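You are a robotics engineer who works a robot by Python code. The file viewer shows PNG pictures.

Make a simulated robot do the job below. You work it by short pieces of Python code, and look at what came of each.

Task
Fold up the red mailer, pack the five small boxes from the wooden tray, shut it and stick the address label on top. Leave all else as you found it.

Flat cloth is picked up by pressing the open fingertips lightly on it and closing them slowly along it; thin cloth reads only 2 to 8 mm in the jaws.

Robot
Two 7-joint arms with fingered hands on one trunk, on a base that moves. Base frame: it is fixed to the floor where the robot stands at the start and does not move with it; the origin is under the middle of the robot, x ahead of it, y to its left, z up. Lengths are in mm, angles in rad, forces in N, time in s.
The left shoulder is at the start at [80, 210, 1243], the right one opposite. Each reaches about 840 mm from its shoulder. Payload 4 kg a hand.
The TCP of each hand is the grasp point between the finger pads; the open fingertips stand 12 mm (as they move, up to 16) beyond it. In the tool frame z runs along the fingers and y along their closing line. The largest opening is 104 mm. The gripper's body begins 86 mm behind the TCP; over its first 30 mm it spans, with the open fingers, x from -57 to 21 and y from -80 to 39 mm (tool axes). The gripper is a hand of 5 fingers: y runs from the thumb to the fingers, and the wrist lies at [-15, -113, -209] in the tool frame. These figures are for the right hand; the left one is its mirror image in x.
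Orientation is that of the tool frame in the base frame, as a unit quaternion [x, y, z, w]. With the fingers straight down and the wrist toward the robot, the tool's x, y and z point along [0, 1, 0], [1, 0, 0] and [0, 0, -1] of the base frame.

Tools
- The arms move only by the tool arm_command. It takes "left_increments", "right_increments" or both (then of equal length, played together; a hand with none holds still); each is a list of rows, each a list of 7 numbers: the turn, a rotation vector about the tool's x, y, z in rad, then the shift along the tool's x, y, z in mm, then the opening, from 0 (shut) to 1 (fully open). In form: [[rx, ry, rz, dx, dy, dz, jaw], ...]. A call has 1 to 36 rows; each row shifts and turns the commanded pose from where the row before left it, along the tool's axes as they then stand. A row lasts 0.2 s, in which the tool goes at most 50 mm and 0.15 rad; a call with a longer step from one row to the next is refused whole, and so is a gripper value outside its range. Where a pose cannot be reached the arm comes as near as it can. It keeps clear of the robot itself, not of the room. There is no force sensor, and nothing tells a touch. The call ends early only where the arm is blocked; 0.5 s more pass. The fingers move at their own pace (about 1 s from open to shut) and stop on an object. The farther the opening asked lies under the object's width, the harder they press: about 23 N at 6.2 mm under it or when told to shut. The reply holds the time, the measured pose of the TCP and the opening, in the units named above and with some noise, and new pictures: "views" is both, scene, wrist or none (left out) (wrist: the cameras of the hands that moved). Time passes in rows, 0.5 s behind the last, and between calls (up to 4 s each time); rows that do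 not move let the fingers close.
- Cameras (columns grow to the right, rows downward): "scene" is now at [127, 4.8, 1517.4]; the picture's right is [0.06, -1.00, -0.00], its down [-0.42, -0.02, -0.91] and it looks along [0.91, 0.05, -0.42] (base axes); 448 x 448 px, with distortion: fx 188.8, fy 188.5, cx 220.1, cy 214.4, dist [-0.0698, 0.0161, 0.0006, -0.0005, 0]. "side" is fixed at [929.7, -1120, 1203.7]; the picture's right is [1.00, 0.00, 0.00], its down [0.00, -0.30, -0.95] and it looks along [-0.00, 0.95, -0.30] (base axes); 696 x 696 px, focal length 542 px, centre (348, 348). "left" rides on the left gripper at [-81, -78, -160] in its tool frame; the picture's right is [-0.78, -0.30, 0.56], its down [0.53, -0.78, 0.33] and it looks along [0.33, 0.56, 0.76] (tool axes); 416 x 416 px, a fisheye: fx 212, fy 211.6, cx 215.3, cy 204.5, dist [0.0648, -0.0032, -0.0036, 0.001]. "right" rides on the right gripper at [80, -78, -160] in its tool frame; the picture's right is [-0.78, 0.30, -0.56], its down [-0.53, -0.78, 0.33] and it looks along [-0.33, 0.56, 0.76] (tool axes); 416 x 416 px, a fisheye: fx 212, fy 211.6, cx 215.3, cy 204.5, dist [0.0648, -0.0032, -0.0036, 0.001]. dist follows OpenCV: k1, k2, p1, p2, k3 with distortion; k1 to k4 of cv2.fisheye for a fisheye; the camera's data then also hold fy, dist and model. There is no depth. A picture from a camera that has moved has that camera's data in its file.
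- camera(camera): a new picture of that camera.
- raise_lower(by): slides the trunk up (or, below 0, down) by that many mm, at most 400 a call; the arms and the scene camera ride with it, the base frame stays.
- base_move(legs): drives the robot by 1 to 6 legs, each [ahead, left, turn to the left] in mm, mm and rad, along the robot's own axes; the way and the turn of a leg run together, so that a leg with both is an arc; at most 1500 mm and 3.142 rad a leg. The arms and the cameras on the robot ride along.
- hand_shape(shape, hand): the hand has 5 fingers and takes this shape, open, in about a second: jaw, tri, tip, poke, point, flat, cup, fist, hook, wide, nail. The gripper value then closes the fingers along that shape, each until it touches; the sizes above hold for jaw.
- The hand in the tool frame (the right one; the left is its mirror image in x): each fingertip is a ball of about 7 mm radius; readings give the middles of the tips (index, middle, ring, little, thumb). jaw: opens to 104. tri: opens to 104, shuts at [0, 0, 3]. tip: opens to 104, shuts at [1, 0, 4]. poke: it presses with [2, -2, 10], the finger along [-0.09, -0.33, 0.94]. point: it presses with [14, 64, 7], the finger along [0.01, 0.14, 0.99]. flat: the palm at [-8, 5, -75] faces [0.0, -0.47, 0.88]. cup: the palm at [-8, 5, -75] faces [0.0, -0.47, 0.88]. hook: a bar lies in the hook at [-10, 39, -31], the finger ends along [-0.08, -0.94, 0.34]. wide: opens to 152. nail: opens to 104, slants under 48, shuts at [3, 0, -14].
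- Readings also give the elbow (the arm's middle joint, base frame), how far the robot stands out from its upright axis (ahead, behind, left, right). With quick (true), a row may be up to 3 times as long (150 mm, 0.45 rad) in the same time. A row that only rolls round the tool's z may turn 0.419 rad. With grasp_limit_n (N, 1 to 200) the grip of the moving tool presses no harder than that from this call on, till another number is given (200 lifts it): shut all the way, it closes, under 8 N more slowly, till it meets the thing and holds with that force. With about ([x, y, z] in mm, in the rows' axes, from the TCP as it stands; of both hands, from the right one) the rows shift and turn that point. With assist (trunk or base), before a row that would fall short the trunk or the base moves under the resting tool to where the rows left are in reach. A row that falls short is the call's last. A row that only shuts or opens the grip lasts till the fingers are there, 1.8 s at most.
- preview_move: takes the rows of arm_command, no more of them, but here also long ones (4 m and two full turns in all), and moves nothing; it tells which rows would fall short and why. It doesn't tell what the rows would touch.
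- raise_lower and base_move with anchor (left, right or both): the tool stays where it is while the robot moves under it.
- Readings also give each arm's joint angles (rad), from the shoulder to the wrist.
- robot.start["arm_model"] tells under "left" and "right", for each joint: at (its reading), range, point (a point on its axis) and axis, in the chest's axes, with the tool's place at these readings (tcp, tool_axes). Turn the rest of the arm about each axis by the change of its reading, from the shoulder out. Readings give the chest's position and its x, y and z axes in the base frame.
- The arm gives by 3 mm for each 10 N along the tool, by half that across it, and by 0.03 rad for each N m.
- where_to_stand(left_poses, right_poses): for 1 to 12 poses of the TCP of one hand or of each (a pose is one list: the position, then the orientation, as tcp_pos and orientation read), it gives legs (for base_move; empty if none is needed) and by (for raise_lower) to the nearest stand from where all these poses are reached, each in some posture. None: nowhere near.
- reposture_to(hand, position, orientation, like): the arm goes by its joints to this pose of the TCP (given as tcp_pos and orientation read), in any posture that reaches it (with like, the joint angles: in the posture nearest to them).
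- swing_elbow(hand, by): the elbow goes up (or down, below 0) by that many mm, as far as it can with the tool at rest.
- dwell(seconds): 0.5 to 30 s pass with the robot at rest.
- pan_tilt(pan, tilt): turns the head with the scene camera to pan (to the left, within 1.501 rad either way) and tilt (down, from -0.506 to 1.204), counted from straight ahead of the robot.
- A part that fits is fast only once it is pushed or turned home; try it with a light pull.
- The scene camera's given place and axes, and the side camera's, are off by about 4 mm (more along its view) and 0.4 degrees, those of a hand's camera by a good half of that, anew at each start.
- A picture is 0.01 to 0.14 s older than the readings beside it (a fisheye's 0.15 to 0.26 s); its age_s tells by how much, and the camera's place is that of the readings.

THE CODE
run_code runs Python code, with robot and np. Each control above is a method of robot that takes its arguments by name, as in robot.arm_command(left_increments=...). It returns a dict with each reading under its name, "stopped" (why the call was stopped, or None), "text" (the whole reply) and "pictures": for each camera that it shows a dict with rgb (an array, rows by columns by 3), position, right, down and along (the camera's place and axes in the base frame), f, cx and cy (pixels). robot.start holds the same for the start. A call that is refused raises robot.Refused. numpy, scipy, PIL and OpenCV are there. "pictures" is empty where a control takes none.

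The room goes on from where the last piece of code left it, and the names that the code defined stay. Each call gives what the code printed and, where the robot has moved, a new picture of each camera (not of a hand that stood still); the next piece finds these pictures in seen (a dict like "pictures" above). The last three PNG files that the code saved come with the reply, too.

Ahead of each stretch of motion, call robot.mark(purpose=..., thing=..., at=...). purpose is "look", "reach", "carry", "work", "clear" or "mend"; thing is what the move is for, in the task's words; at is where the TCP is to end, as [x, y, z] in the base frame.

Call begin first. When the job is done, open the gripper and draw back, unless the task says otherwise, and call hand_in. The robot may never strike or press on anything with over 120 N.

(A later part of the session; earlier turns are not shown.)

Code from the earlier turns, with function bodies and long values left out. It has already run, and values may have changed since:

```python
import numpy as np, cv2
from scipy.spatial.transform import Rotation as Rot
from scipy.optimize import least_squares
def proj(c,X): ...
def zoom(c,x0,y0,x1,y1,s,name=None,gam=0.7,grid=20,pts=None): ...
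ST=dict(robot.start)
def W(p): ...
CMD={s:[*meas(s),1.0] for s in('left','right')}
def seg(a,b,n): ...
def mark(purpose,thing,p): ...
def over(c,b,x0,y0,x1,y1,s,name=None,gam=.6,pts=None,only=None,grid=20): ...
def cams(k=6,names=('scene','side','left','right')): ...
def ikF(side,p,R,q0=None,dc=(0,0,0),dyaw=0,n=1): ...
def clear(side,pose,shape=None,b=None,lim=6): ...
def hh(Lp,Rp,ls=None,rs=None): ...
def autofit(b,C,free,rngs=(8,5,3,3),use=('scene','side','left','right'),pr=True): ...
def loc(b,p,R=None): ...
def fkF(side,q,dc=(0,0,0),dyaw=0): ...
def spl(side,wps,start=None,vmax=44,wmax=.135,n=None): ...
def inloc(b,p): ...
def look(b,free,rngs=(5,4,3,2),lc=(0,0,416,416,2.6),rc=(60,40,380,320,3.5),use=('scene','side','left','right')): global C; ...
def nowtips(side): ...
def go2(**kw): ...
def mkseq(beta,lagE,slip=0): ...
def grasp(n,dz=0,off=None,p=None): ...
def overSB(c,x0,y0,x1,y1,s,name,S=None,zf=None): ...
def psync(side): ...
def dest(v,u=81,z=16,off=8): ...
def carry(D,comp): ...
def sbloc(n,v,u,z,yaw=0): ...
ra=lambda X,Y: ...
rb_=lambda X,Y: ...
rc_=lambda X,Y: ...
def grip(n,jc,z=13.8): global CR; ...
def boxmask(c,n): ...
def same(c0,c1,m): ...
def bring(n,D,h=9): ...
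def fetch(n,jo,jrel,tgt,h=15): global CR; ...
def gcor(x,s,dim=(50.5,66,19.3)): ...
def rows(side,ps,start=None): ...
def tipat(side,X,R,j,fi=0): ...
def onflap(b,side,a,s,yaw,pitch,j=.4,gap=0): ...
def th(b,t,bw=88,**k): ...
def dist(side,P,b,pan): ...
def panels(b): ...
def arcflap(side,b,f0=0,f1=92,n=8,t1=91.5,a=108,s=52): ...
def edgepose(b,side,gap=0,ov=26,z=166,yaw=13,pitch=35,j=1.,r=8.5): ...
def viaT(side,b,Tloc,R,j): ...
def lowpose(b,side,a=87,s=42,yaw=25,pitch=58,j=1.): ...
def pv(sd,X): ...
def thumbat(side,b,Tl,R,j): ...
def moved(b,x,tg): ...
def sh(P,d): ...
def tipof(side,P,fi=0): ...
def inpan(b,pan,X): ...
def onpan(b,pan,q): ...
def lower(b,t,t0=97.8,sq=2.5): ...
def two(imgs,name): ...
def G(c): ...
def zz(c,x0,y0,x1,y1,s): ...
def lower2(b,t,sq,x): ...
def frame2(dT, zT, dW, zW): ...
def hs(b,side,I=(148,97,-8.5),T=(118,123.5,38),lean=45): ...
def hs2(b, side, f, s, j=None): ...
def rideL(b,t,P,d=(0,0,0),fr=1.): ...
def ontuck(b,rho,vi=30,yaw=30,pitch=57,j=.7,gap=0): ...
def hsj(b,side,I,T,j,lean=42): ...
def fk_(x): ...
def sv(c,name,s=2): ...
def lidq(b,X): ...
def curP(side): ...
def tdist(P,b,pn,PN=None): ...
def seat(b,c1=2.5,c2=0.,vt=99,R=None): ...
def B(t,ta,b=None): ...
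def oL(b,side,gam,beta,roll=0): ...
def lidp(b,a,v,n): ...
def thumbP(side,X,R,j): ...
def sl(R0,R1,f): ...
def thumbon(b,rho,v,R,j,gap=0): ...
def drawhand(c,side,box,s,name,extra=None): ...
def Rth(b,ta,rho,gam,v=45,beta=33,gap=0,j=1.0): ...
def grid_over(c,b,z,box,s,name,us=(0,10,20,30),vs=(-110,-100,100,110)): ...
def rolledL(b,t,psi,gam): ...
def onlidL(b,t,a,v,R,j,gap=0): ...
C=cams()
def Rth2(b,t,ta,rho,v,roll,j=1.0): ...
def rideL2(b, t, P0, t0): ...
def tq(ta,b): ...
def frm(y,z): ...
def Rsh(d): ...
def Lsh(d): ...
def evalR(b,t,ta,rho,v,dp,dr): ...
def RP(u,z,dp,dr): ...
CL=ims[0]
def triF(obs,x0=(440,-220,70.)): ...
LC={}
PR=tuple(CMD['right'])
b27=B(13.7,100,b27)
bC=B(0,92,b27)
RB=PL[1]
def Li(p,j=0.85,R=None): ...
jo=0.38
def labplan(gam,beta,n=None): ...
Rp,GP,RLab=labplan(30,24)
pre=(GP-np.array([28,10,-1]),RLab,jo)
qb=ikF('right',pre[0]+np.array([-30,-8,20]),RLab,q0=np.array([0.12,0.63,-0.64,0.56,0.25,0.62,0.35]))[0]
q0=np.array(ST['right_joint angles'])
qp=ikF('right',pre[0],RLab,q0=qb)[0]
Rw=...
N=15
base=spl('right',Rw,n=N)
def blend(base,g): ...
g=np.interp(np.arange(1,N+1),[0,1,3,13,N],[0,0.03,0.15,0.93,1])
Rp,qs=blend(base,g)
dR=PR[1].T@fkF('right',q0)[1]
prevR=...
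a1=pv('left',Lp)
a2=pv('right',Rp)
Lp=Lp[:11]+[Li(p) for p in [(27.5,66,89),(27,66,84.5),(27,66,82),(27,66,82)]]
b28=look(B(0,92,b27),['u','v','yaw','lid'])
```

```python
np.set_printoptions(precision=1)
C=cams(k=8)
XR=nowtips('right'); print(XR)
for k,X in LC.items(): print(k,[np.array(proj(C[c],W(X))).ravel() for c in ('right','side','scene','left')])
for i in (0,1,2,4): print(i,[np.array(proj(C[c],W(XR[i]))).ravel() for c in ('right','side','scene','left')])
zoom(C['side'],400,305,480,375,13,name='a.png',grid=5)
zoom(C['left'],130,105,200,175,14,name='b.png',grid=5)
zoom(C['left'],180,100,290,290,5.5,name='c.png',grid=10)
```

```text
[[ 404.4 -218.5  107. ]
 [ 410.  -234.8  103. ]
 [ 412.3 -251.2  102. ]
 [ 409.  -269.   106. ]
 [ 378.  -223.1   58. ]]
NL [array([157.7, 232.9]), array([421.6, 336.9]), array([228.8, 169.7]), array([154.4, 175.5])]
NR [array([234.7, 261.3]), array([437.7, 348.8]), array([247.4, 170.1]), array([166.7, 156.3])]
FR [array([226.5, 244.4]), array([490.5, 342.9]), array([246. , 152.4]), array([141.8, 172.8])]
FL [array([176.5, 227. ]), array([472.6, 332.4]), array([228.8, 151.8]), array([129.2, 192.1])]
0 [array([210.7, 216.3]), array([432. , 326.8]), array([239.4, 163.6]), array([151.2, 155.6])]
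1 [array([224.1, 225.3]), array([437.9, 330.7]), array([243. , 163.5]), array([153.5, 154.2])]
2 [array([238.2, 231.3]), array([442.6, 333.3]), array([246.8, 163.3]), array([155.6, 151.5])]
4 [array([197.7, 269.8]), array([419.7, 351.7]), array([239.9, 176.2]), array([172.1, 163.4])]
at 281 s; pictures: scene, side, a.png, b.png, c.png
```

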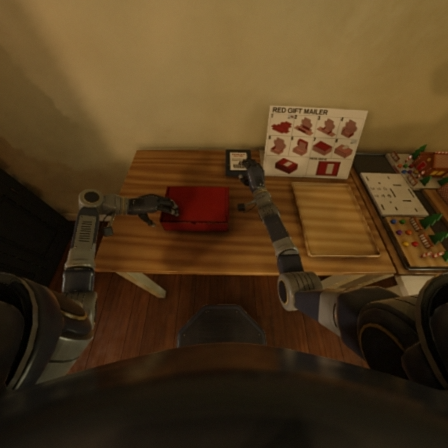

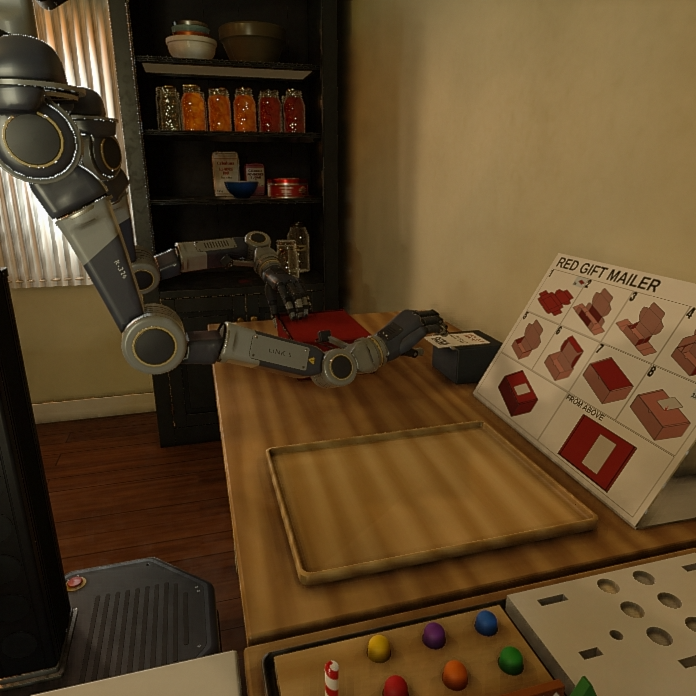

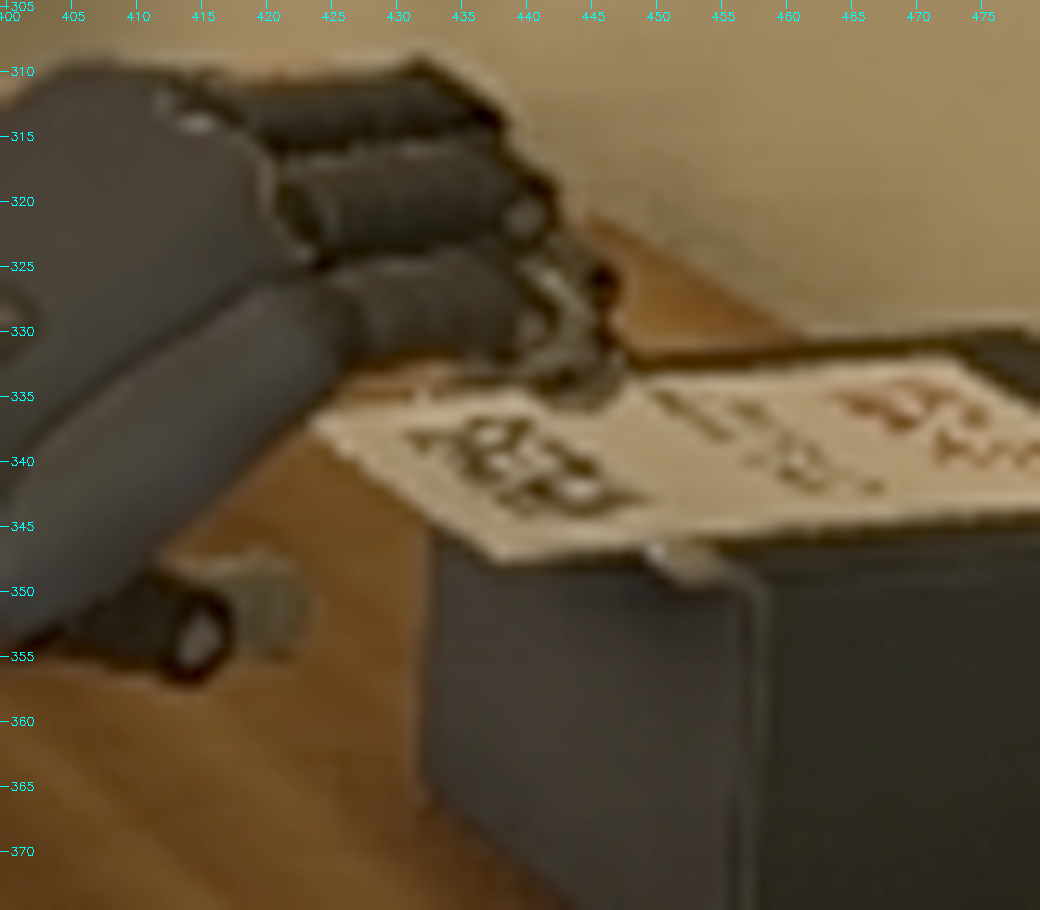

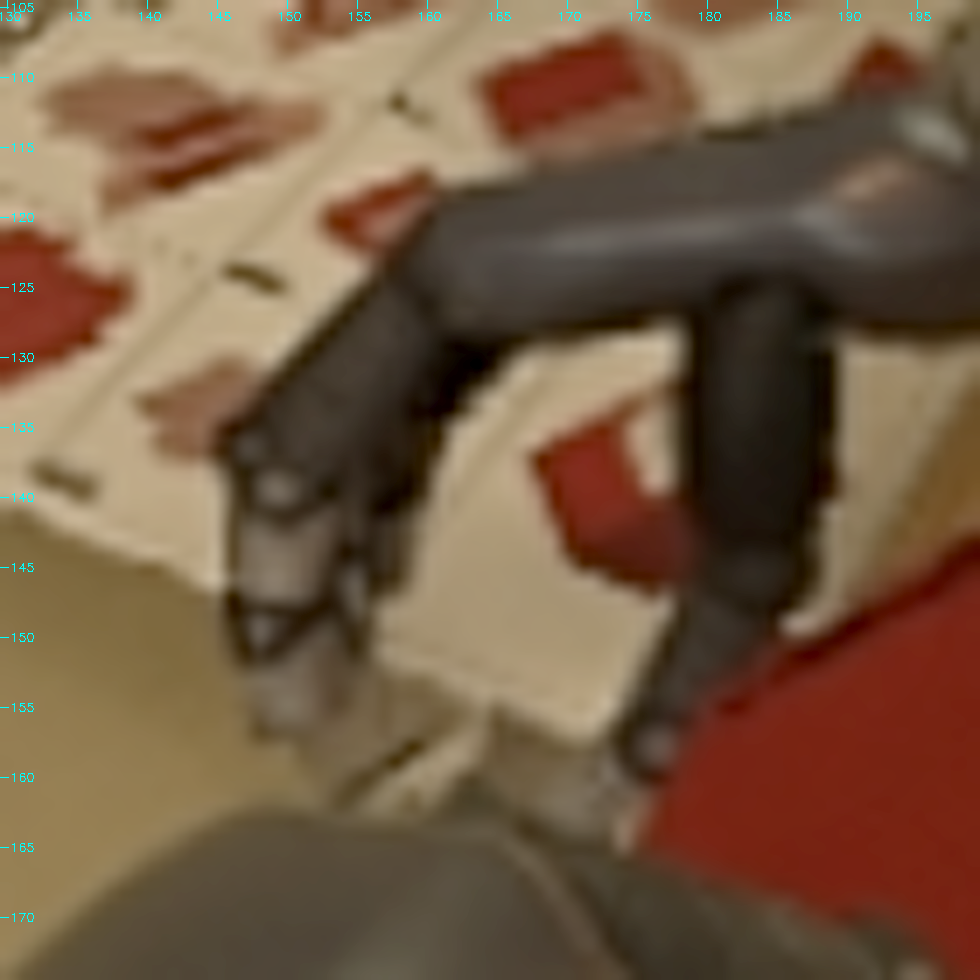

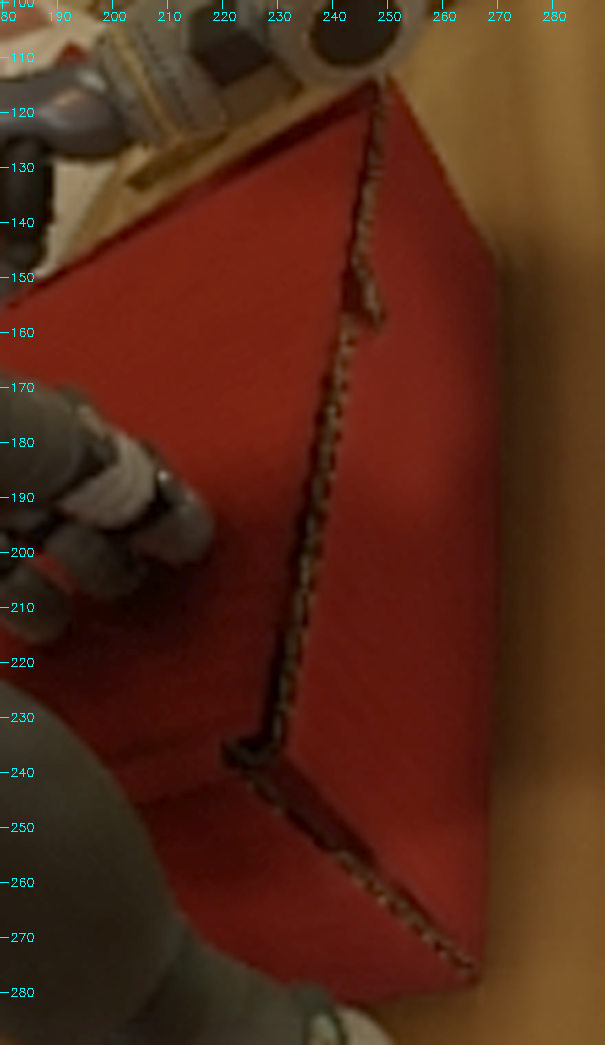

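```python
NL,f=triF([(C['side'],(422.5,336.8)),(C['right'],(163.5,233.3)),(CL['scene'],(229.3,169.9))]); print(NL,f)
FL,f=triF([(C['side'],(472.5,331.8)),(C['right'],(178,227.3)),(CL['scene'],(229,151.5))]); print(FL,f)
BL,f=triF([(C['side'],(432.3,335.0)),(C['right'],(159.5,229))]); print('bar left',BL,f)
psync('left'); psync('right')
zl=NL[2]; vl=NL[1]-39.5
gam=30
pp=np.array([NL[0]+28-14.5*np.cos(np.radians(gam)),vl+2,zl+14.5*np.sin(np.radians(gam))-1])
GP=pp-RLab@np.array([0,0,3.]); print(pp,GP,CMD['right'][0])
Rp=seg(tuple(CMD['right']),(GP,RLab,jo),3)
print([tipof('right',Rp[-1],i) for i in (0,1,2,4)],[tipof('right',(GP,RLab,0),i) for i in (0,1,2,4)])
print(clear('right',Rp[-1],'jaw',B(0,92,b28),lim=30))
b28['lid']=91
def Li(p,j=0.85,R=None): return tipat('left',np.array(loc(b28,p)),RB if R is None else R,j,0)
Lp=[Li((27,67,100)),Li((36,75,128),0.6),Li((58,88,150),0.3)]
for l in Lp: print(clear('left',l,'jaw',b28,lim=12))
a1=pv('left',Lp); a2=pv('right',Rp); print(a1,a2)
assert 'every row' in a1 and 'every row' in a2 and abs(NL[0]-402)<4 and abs(zl-74.5)<3
mark('reach','address label',GP)
go2(L=Lp,R=Rp)
C=cams(k=4)
zoom(C['side'],400,305,480,375,13,name='a.png',grid=5)
zoom(C['right'],130,160,290,320,6,name='b.png',grid=10)
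print(nowtips('right'))
```

```text
[ 402.4 -179.9   74.8] [-0.1  0.1 -0.2 -0.   0.8 -0.4]
[ 520.  -179.6   75.6] [ 0.1  0.4 -0.1 -0.4  0.3  0.3]
bar left [ 429.7 -169.9   73.9] [-0.  -0.1 -0.   0. ]
[ 417.8 -217.4   81. ] [ 415.4 -218.6   82.4] [ 390.4 -225.9   83.7]
[array([ 429.7, -212. ,  105.1]), array([ 435.6, -227.5,  101.5]), array([ 438.3, -244.2,  100.9]), array([ 403.6, -217.2,   57.1])] [array([ 420.1, -211.6,   87.8]), array([ 425.7, -227.3,   84.4]), array([ 428.3, -243.6,   83.8]), array([ 413.8, -217.3,   74.1])]
{'feR': ('cam', 30), 'oR': ('cam', 21), 'sR': ('cam', 21), 'iR': ('cam', 26)}
{}
{}
{}
every row is in reach every row is in reach
t 282.1
left p [195.9  63.2 141.6] err [-1.3 -4.8 -3.2] rot [-0.1  0.2  0. ] w 36.3 jaw q [0.937, 0.744, -0.878, 1.304, 1.56, -1.52, -1.239] el [-128.  236.  214.]
right p [ 416.1 -216.4   82.8] err [0.7 2.1 0.4] rot [-0.6  0.1  0.3] w 40.1 wide q [-0.131, 0.572, 0.084, 0.585, -0.433, 0.623, 0.569] el [ -88. -334.  178.]
[[ 429.5 -211.5  106. ]
 [ 435.1 -227.8  102. ]
 [ 437.7 -243.2  101. ]
 [ 434.2 -262.   105. ]
 [ 403.1 -216.    57. ]]
at 282 s; pictures: scene, right, left, side, a.png, b.png
```

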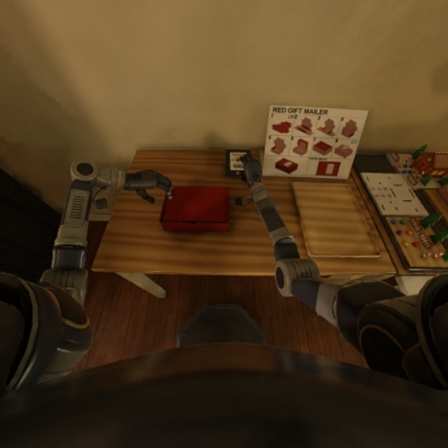

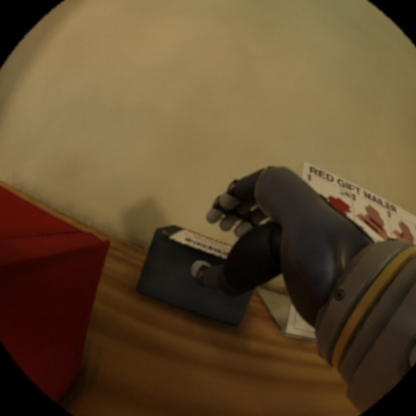

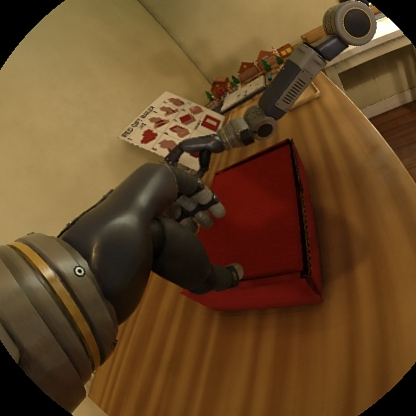

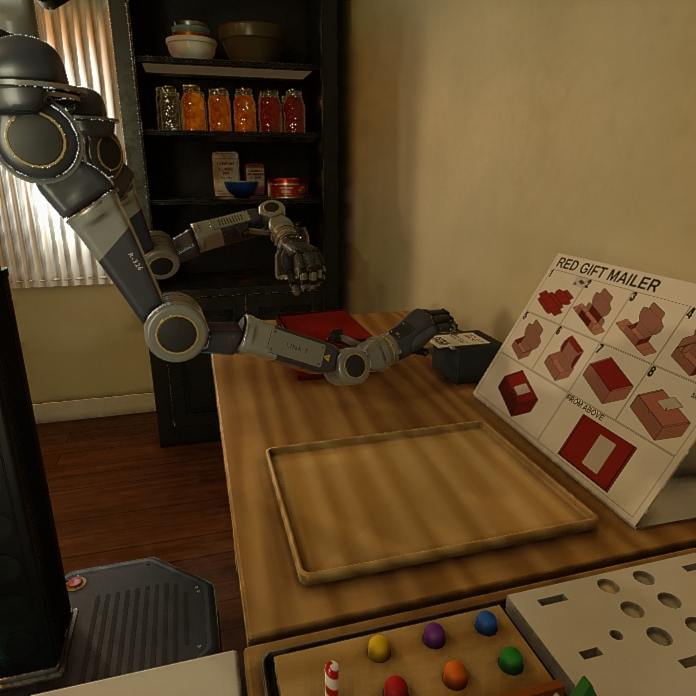

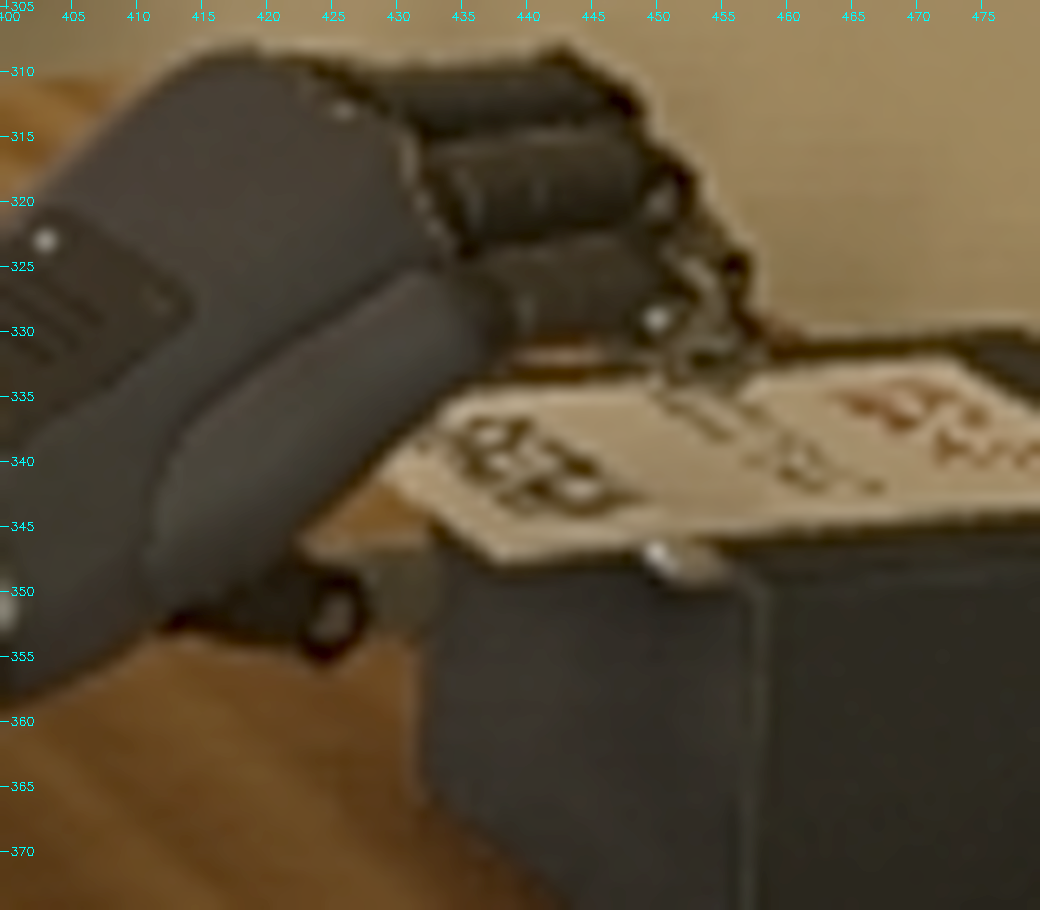

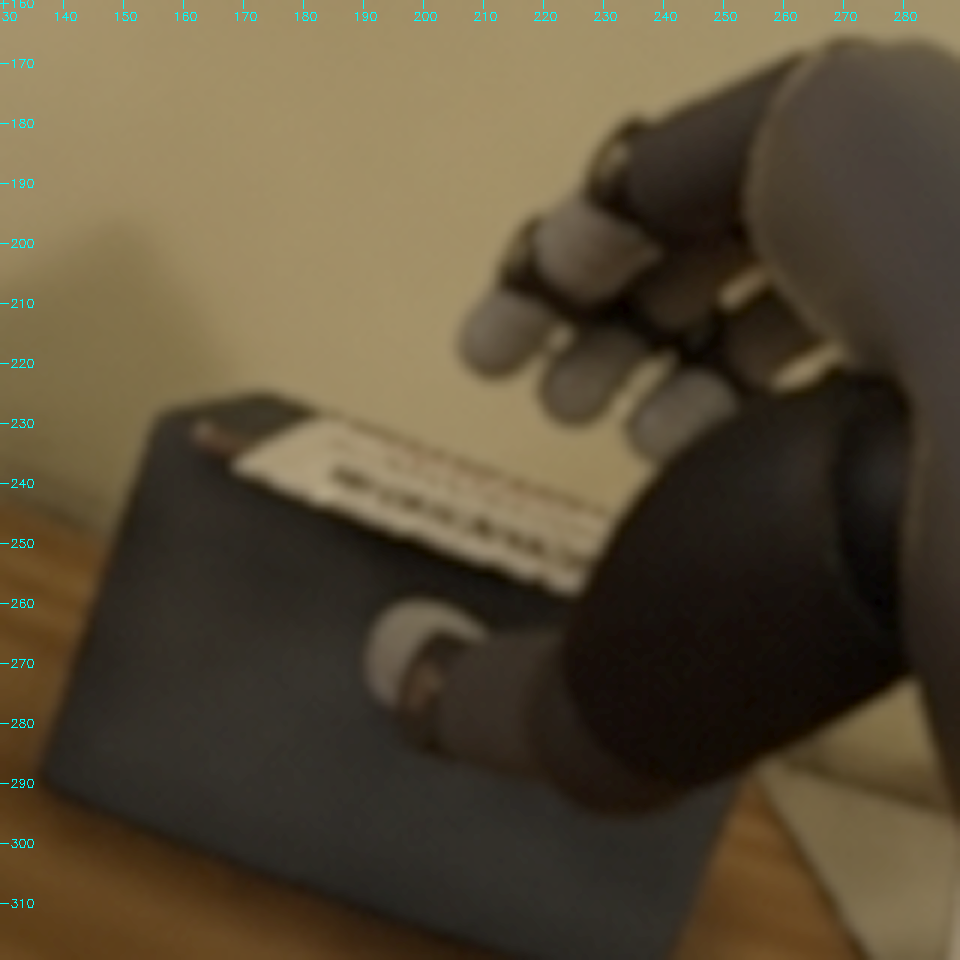

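```python
P=tuple(CMD['right'])
go2(R=[(P[0],P[1],0.0)])
C=cams(k=4)
zoom(C['side'],400,305,500,375,11,name='a.png',grid=5)
zoom(C['right'],130,160,290,320,6,name='b.png',grid=10)
zoom(C['left'],170,120,416,320,4,name='c.png',grid=20)
print(nowtips('right'))
```

```text
t 284.4
left p [195.7  65.2 141.1] err [-1.6 -2.8 -3.7] rot [-0.1  0.2  0. ] w 30.1 jaw q [0.937, 0.745, -0.878, 1.302, 1.56, -1.518, -1.241] el [-128.  236.  214.]
right p [ 417.1 -216.7   83.9] err [1.7 1.9 1.5] rot [-0.9 -0.   0.1] w 0.3 wide q [-0.131, 0.576, 0.084, 0.581, -0.435, 0.628, 0.565] el [ -86. -331.  180.]
[[ 416.2 -210.6   85. ]
 [ 422.7 -227.2   82. ]
 [ 426.3 -242.9   82. ]
 [ 420.5 -262.    81. ]
 [ 412.  -217.7   75. ]]
at 284 s; pictures: scene, right, left, side, a.png, b.png, c.png
```

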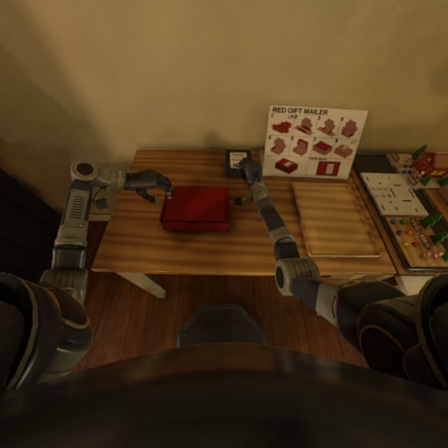

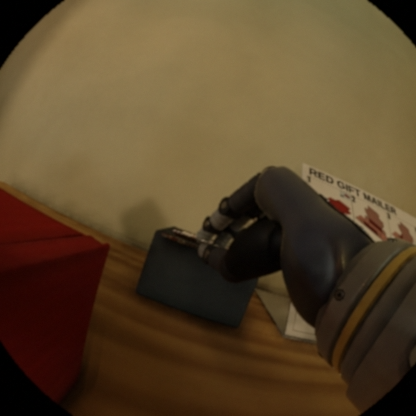

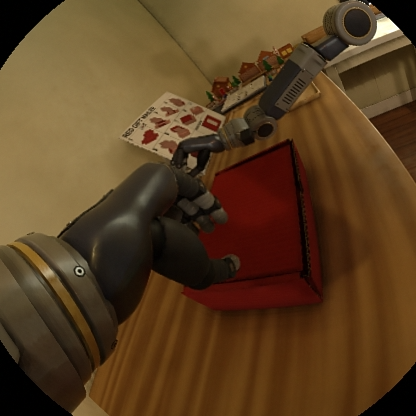

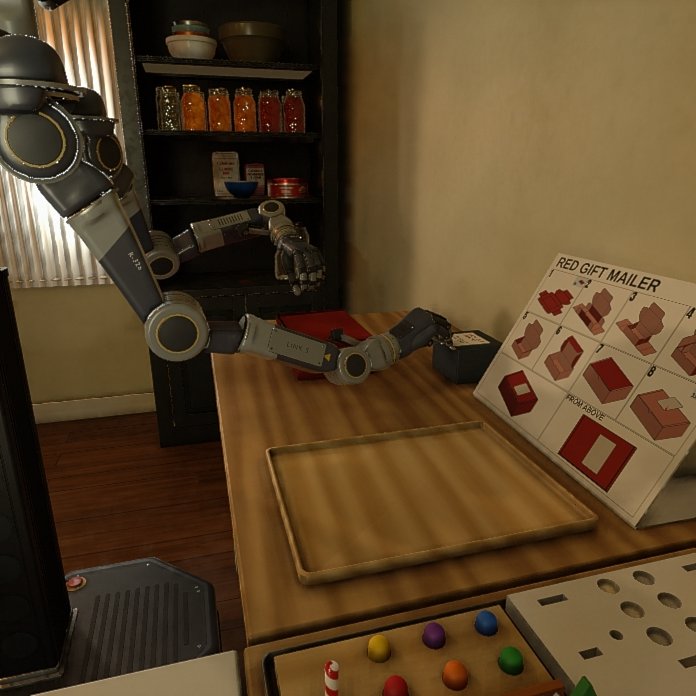

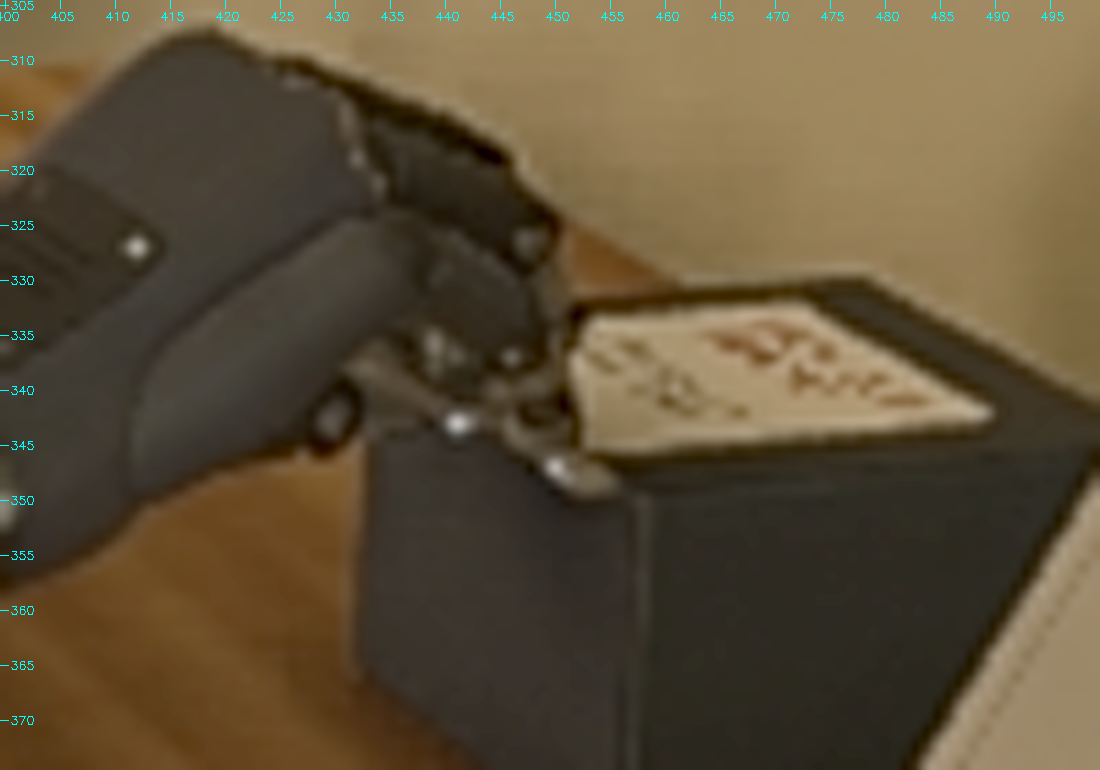

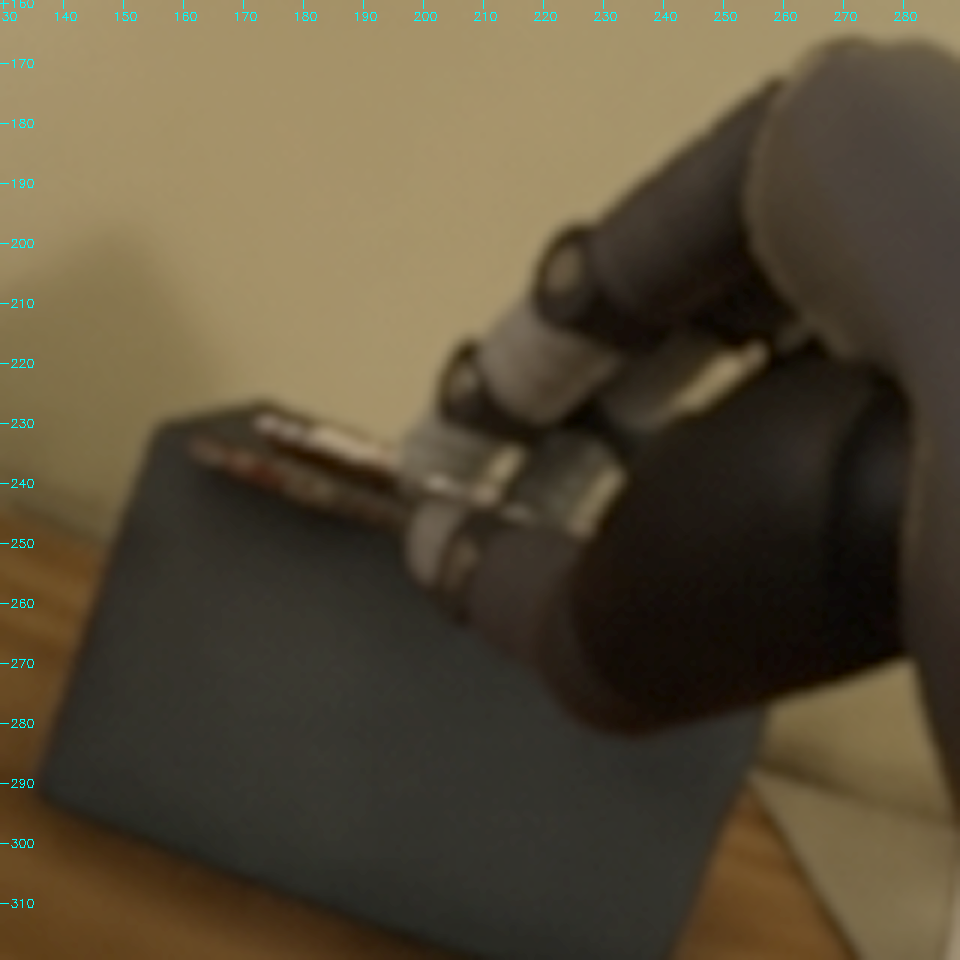

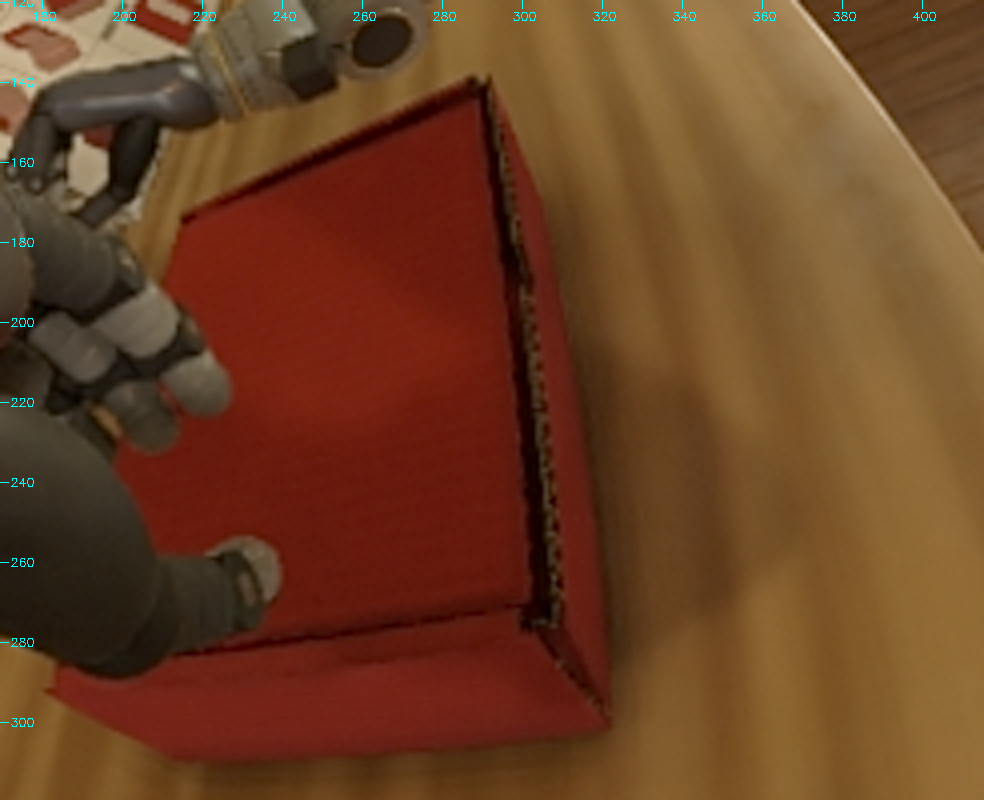

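```python
P=tuple(CMD['right']); p0=P[0].copy()
Rp=[(p0+np.array(d,float),P[1],0.0) for d in [(1.5,0,7),(4,0,17),(7,0,29),(10,0,41),(13,0,53),(14,0,66),(12,0,80)]]
a2=pv('right',Rp); print(a2); assert 'every row' in a2
mark('carry','address label',Rp[-1][0])
go2(R=Rp)
C=cams(k=4)
zoom(C['side'],390,260,510,390,8.5,name='a.png',grid=10)
zoom(C['right'],110,160,310,360,5,name='b.png',grid=10)
zoom(C['scene'],205,125,285,205,12,name='c.png',grid=10)
print(nowtips('right'))
```

```text
every row is in reach
t 286.3
left p [195.6  65.1 141.2] err [-1.6 -2.9 -3.6] rot [-0.1  0.2  0. ] w 30.1 jaw q [0.937, 0.745, -0.878, 1.302, 1.56, -1.518, -1.239] el [-128.  236.  214.]
right p [ 428.3 -218.4  162.1] err [ 0.9  0.1 -0.3] rot [-0.5  0.1  0.4] w 0.1 wide q [-0.056, 0.55, -0.073, 0.89, -0.529, 0.354, 0.785] el [ -93. -344.  176.]
[[ 428.3 -212.1  164. ]
 [ 434.1 -227.5  162. ]
 [ 434.3 -244.2  159. ]
 [ 430.7 -263.   162. ]
 [ 423.4 -218.   156. ]]
at 286 s; pictures: scene, right, side, a.png, b.png, c.png
```

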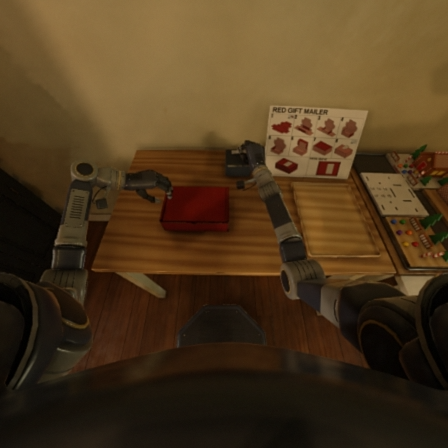

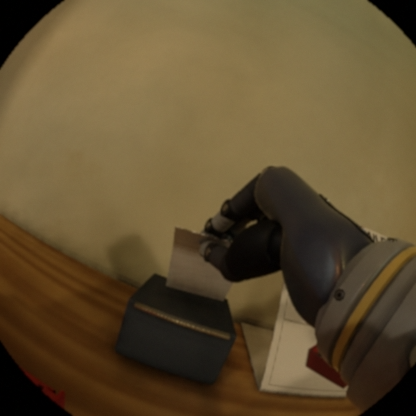

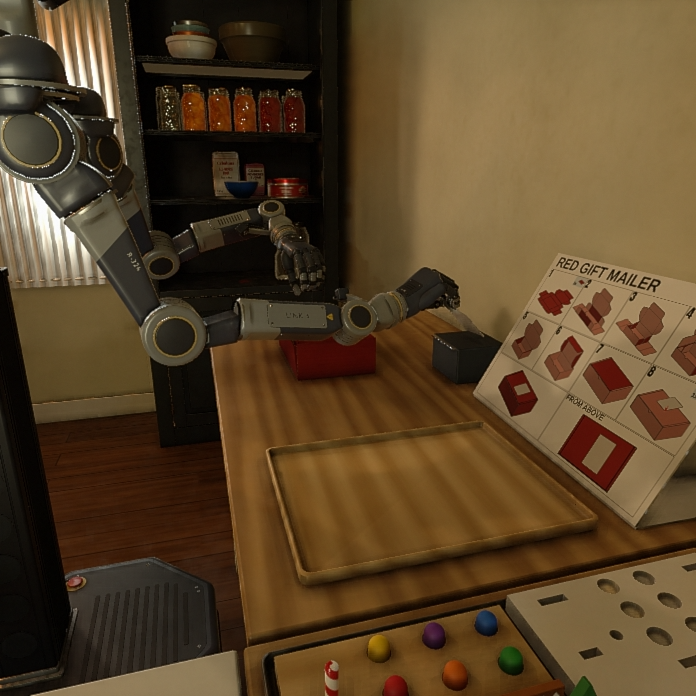

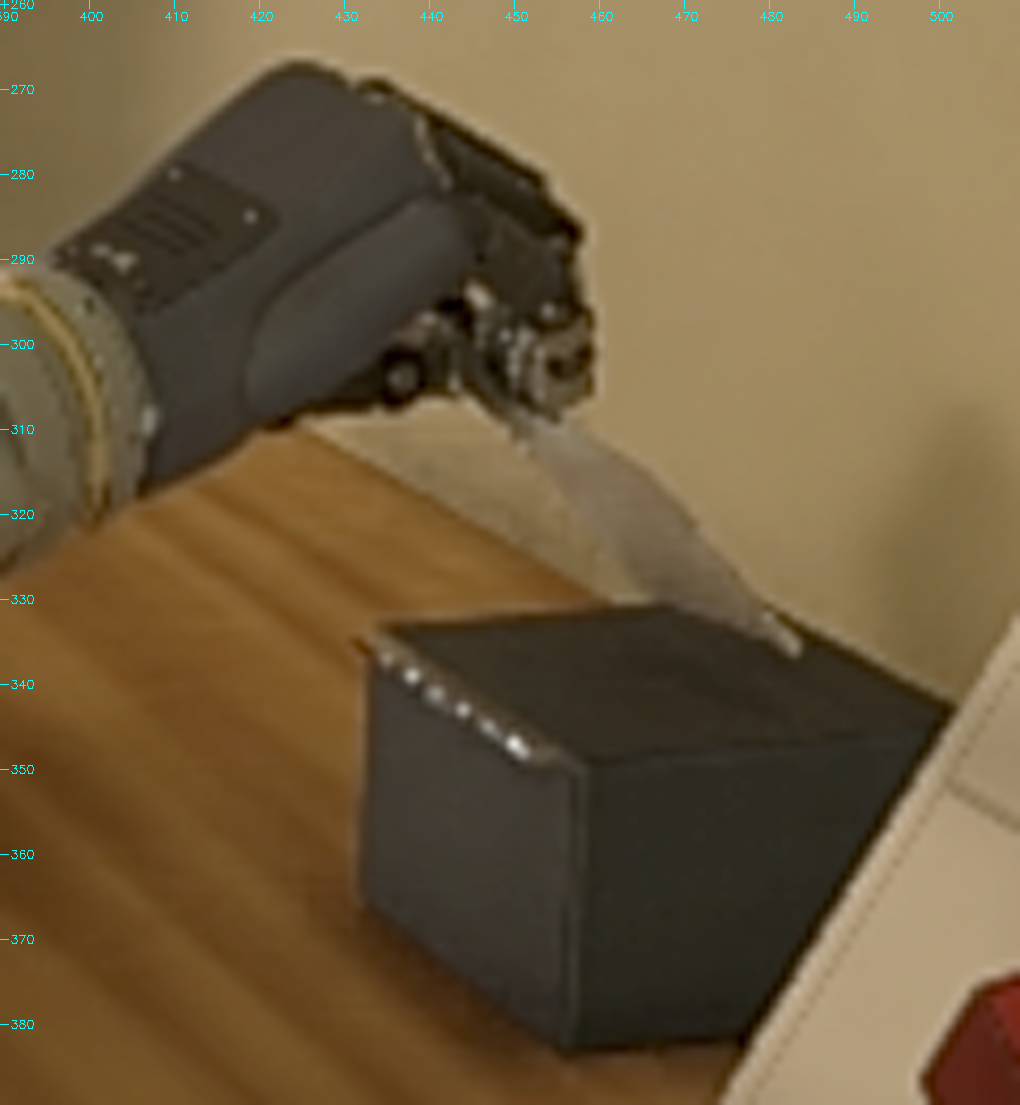

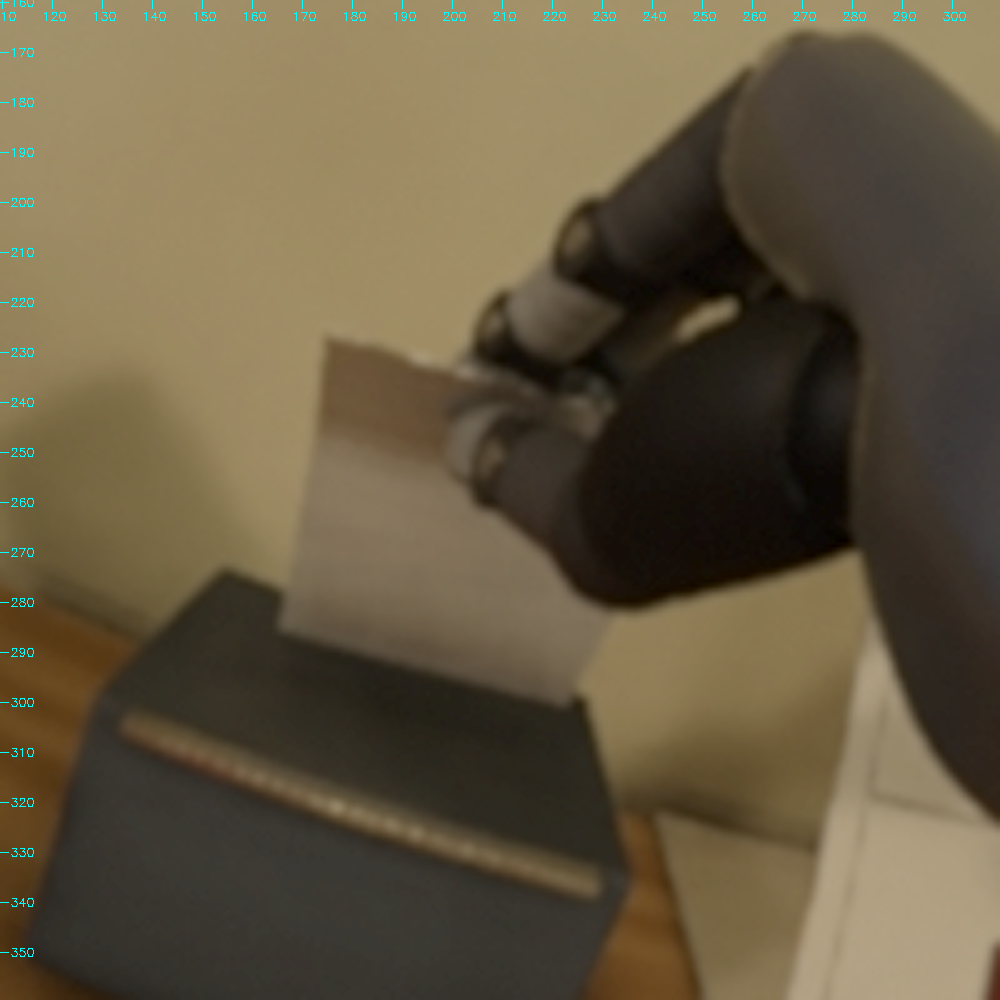

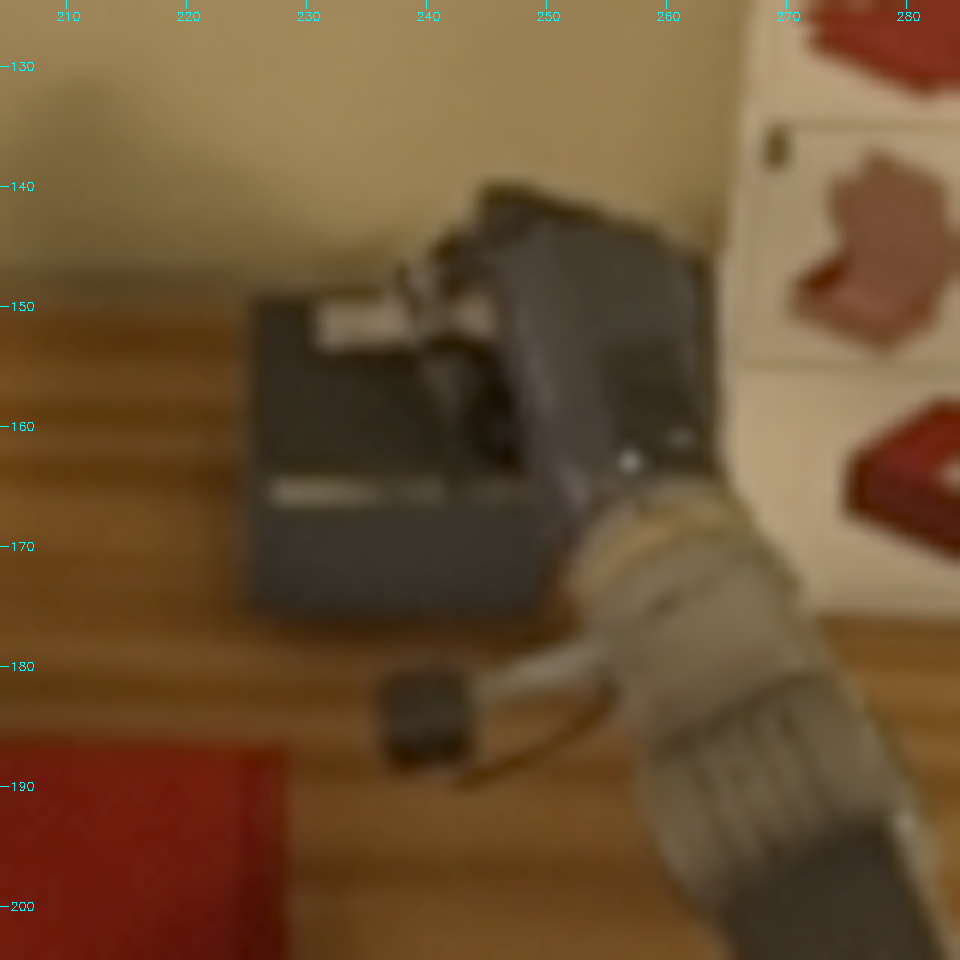

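```python
C=cams(k=10)
PRm=curP('right')
obs={'NL':[('right',(174.7,226.7)),('scene',(231,153.7))],'FL':[('right',(165.3,285.8)),('side',(467,330))],'FR':[('right',(223.8,300.8)),('side',(483.8,336.5))]}
LH={}
for k,o_ in obs.items():
    X,f=triF([(C[c],p) for c,p in o_]); LH[k]=X; print(k,X,f,X-PRm[0])
print(np.linalg.norm(LH['FL']-LH['FR']),np.linalg.norm(LH['FL']-LH['NL']))
im=np.asarray(C['side']['rgb']).astype(float)[285:345,432:495]
g_=im[...,2]/(im.sum(2)+1e-6); g_=(g_-np.percentile(g_,2))/(np.percentile(g_,98)-np.percentile(g_,2))
zoom(C['side'],432,285,495,345,16,name='a.png',grid=5,gam=0.6)
zoom(C['left'],130,90,230,190,10,name='b.png',grid=10)
b29=autofit(b28,C,['u','v','yaw'],rngs=(3,2),use=('scene','left','side'))
over(C['left'],b29,170,120,416,320,4,name='c.png',only=['lid','fw','oL','oR','sL','sR'])
```

```text
NL [ 399.4 -184.2  165.3] [-0.2 -0.   1.1 -0.3] [-28.8  34.2   3.2]
FL [ 501.4 -186.1   80. ] [ 0.3 -1.1 -0.5  1.7] [ 73.1  32.3 -82.1]
FR [ 496.3 -263.2   88.3] [ 0.2 -1.2 -0.6  1.8] [ 68.  -44.8 -73.8]
77.72321682215791 132.9447359975117
{'u': '139.5±0.3', 'v': '-41.3±0.5', 'yaw': '-0.8±0.2'} {'scene': 225, 'left': 123, 'side': 60} med 0.39
at 286 s; pictures: a.png, b.png, c.png
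```

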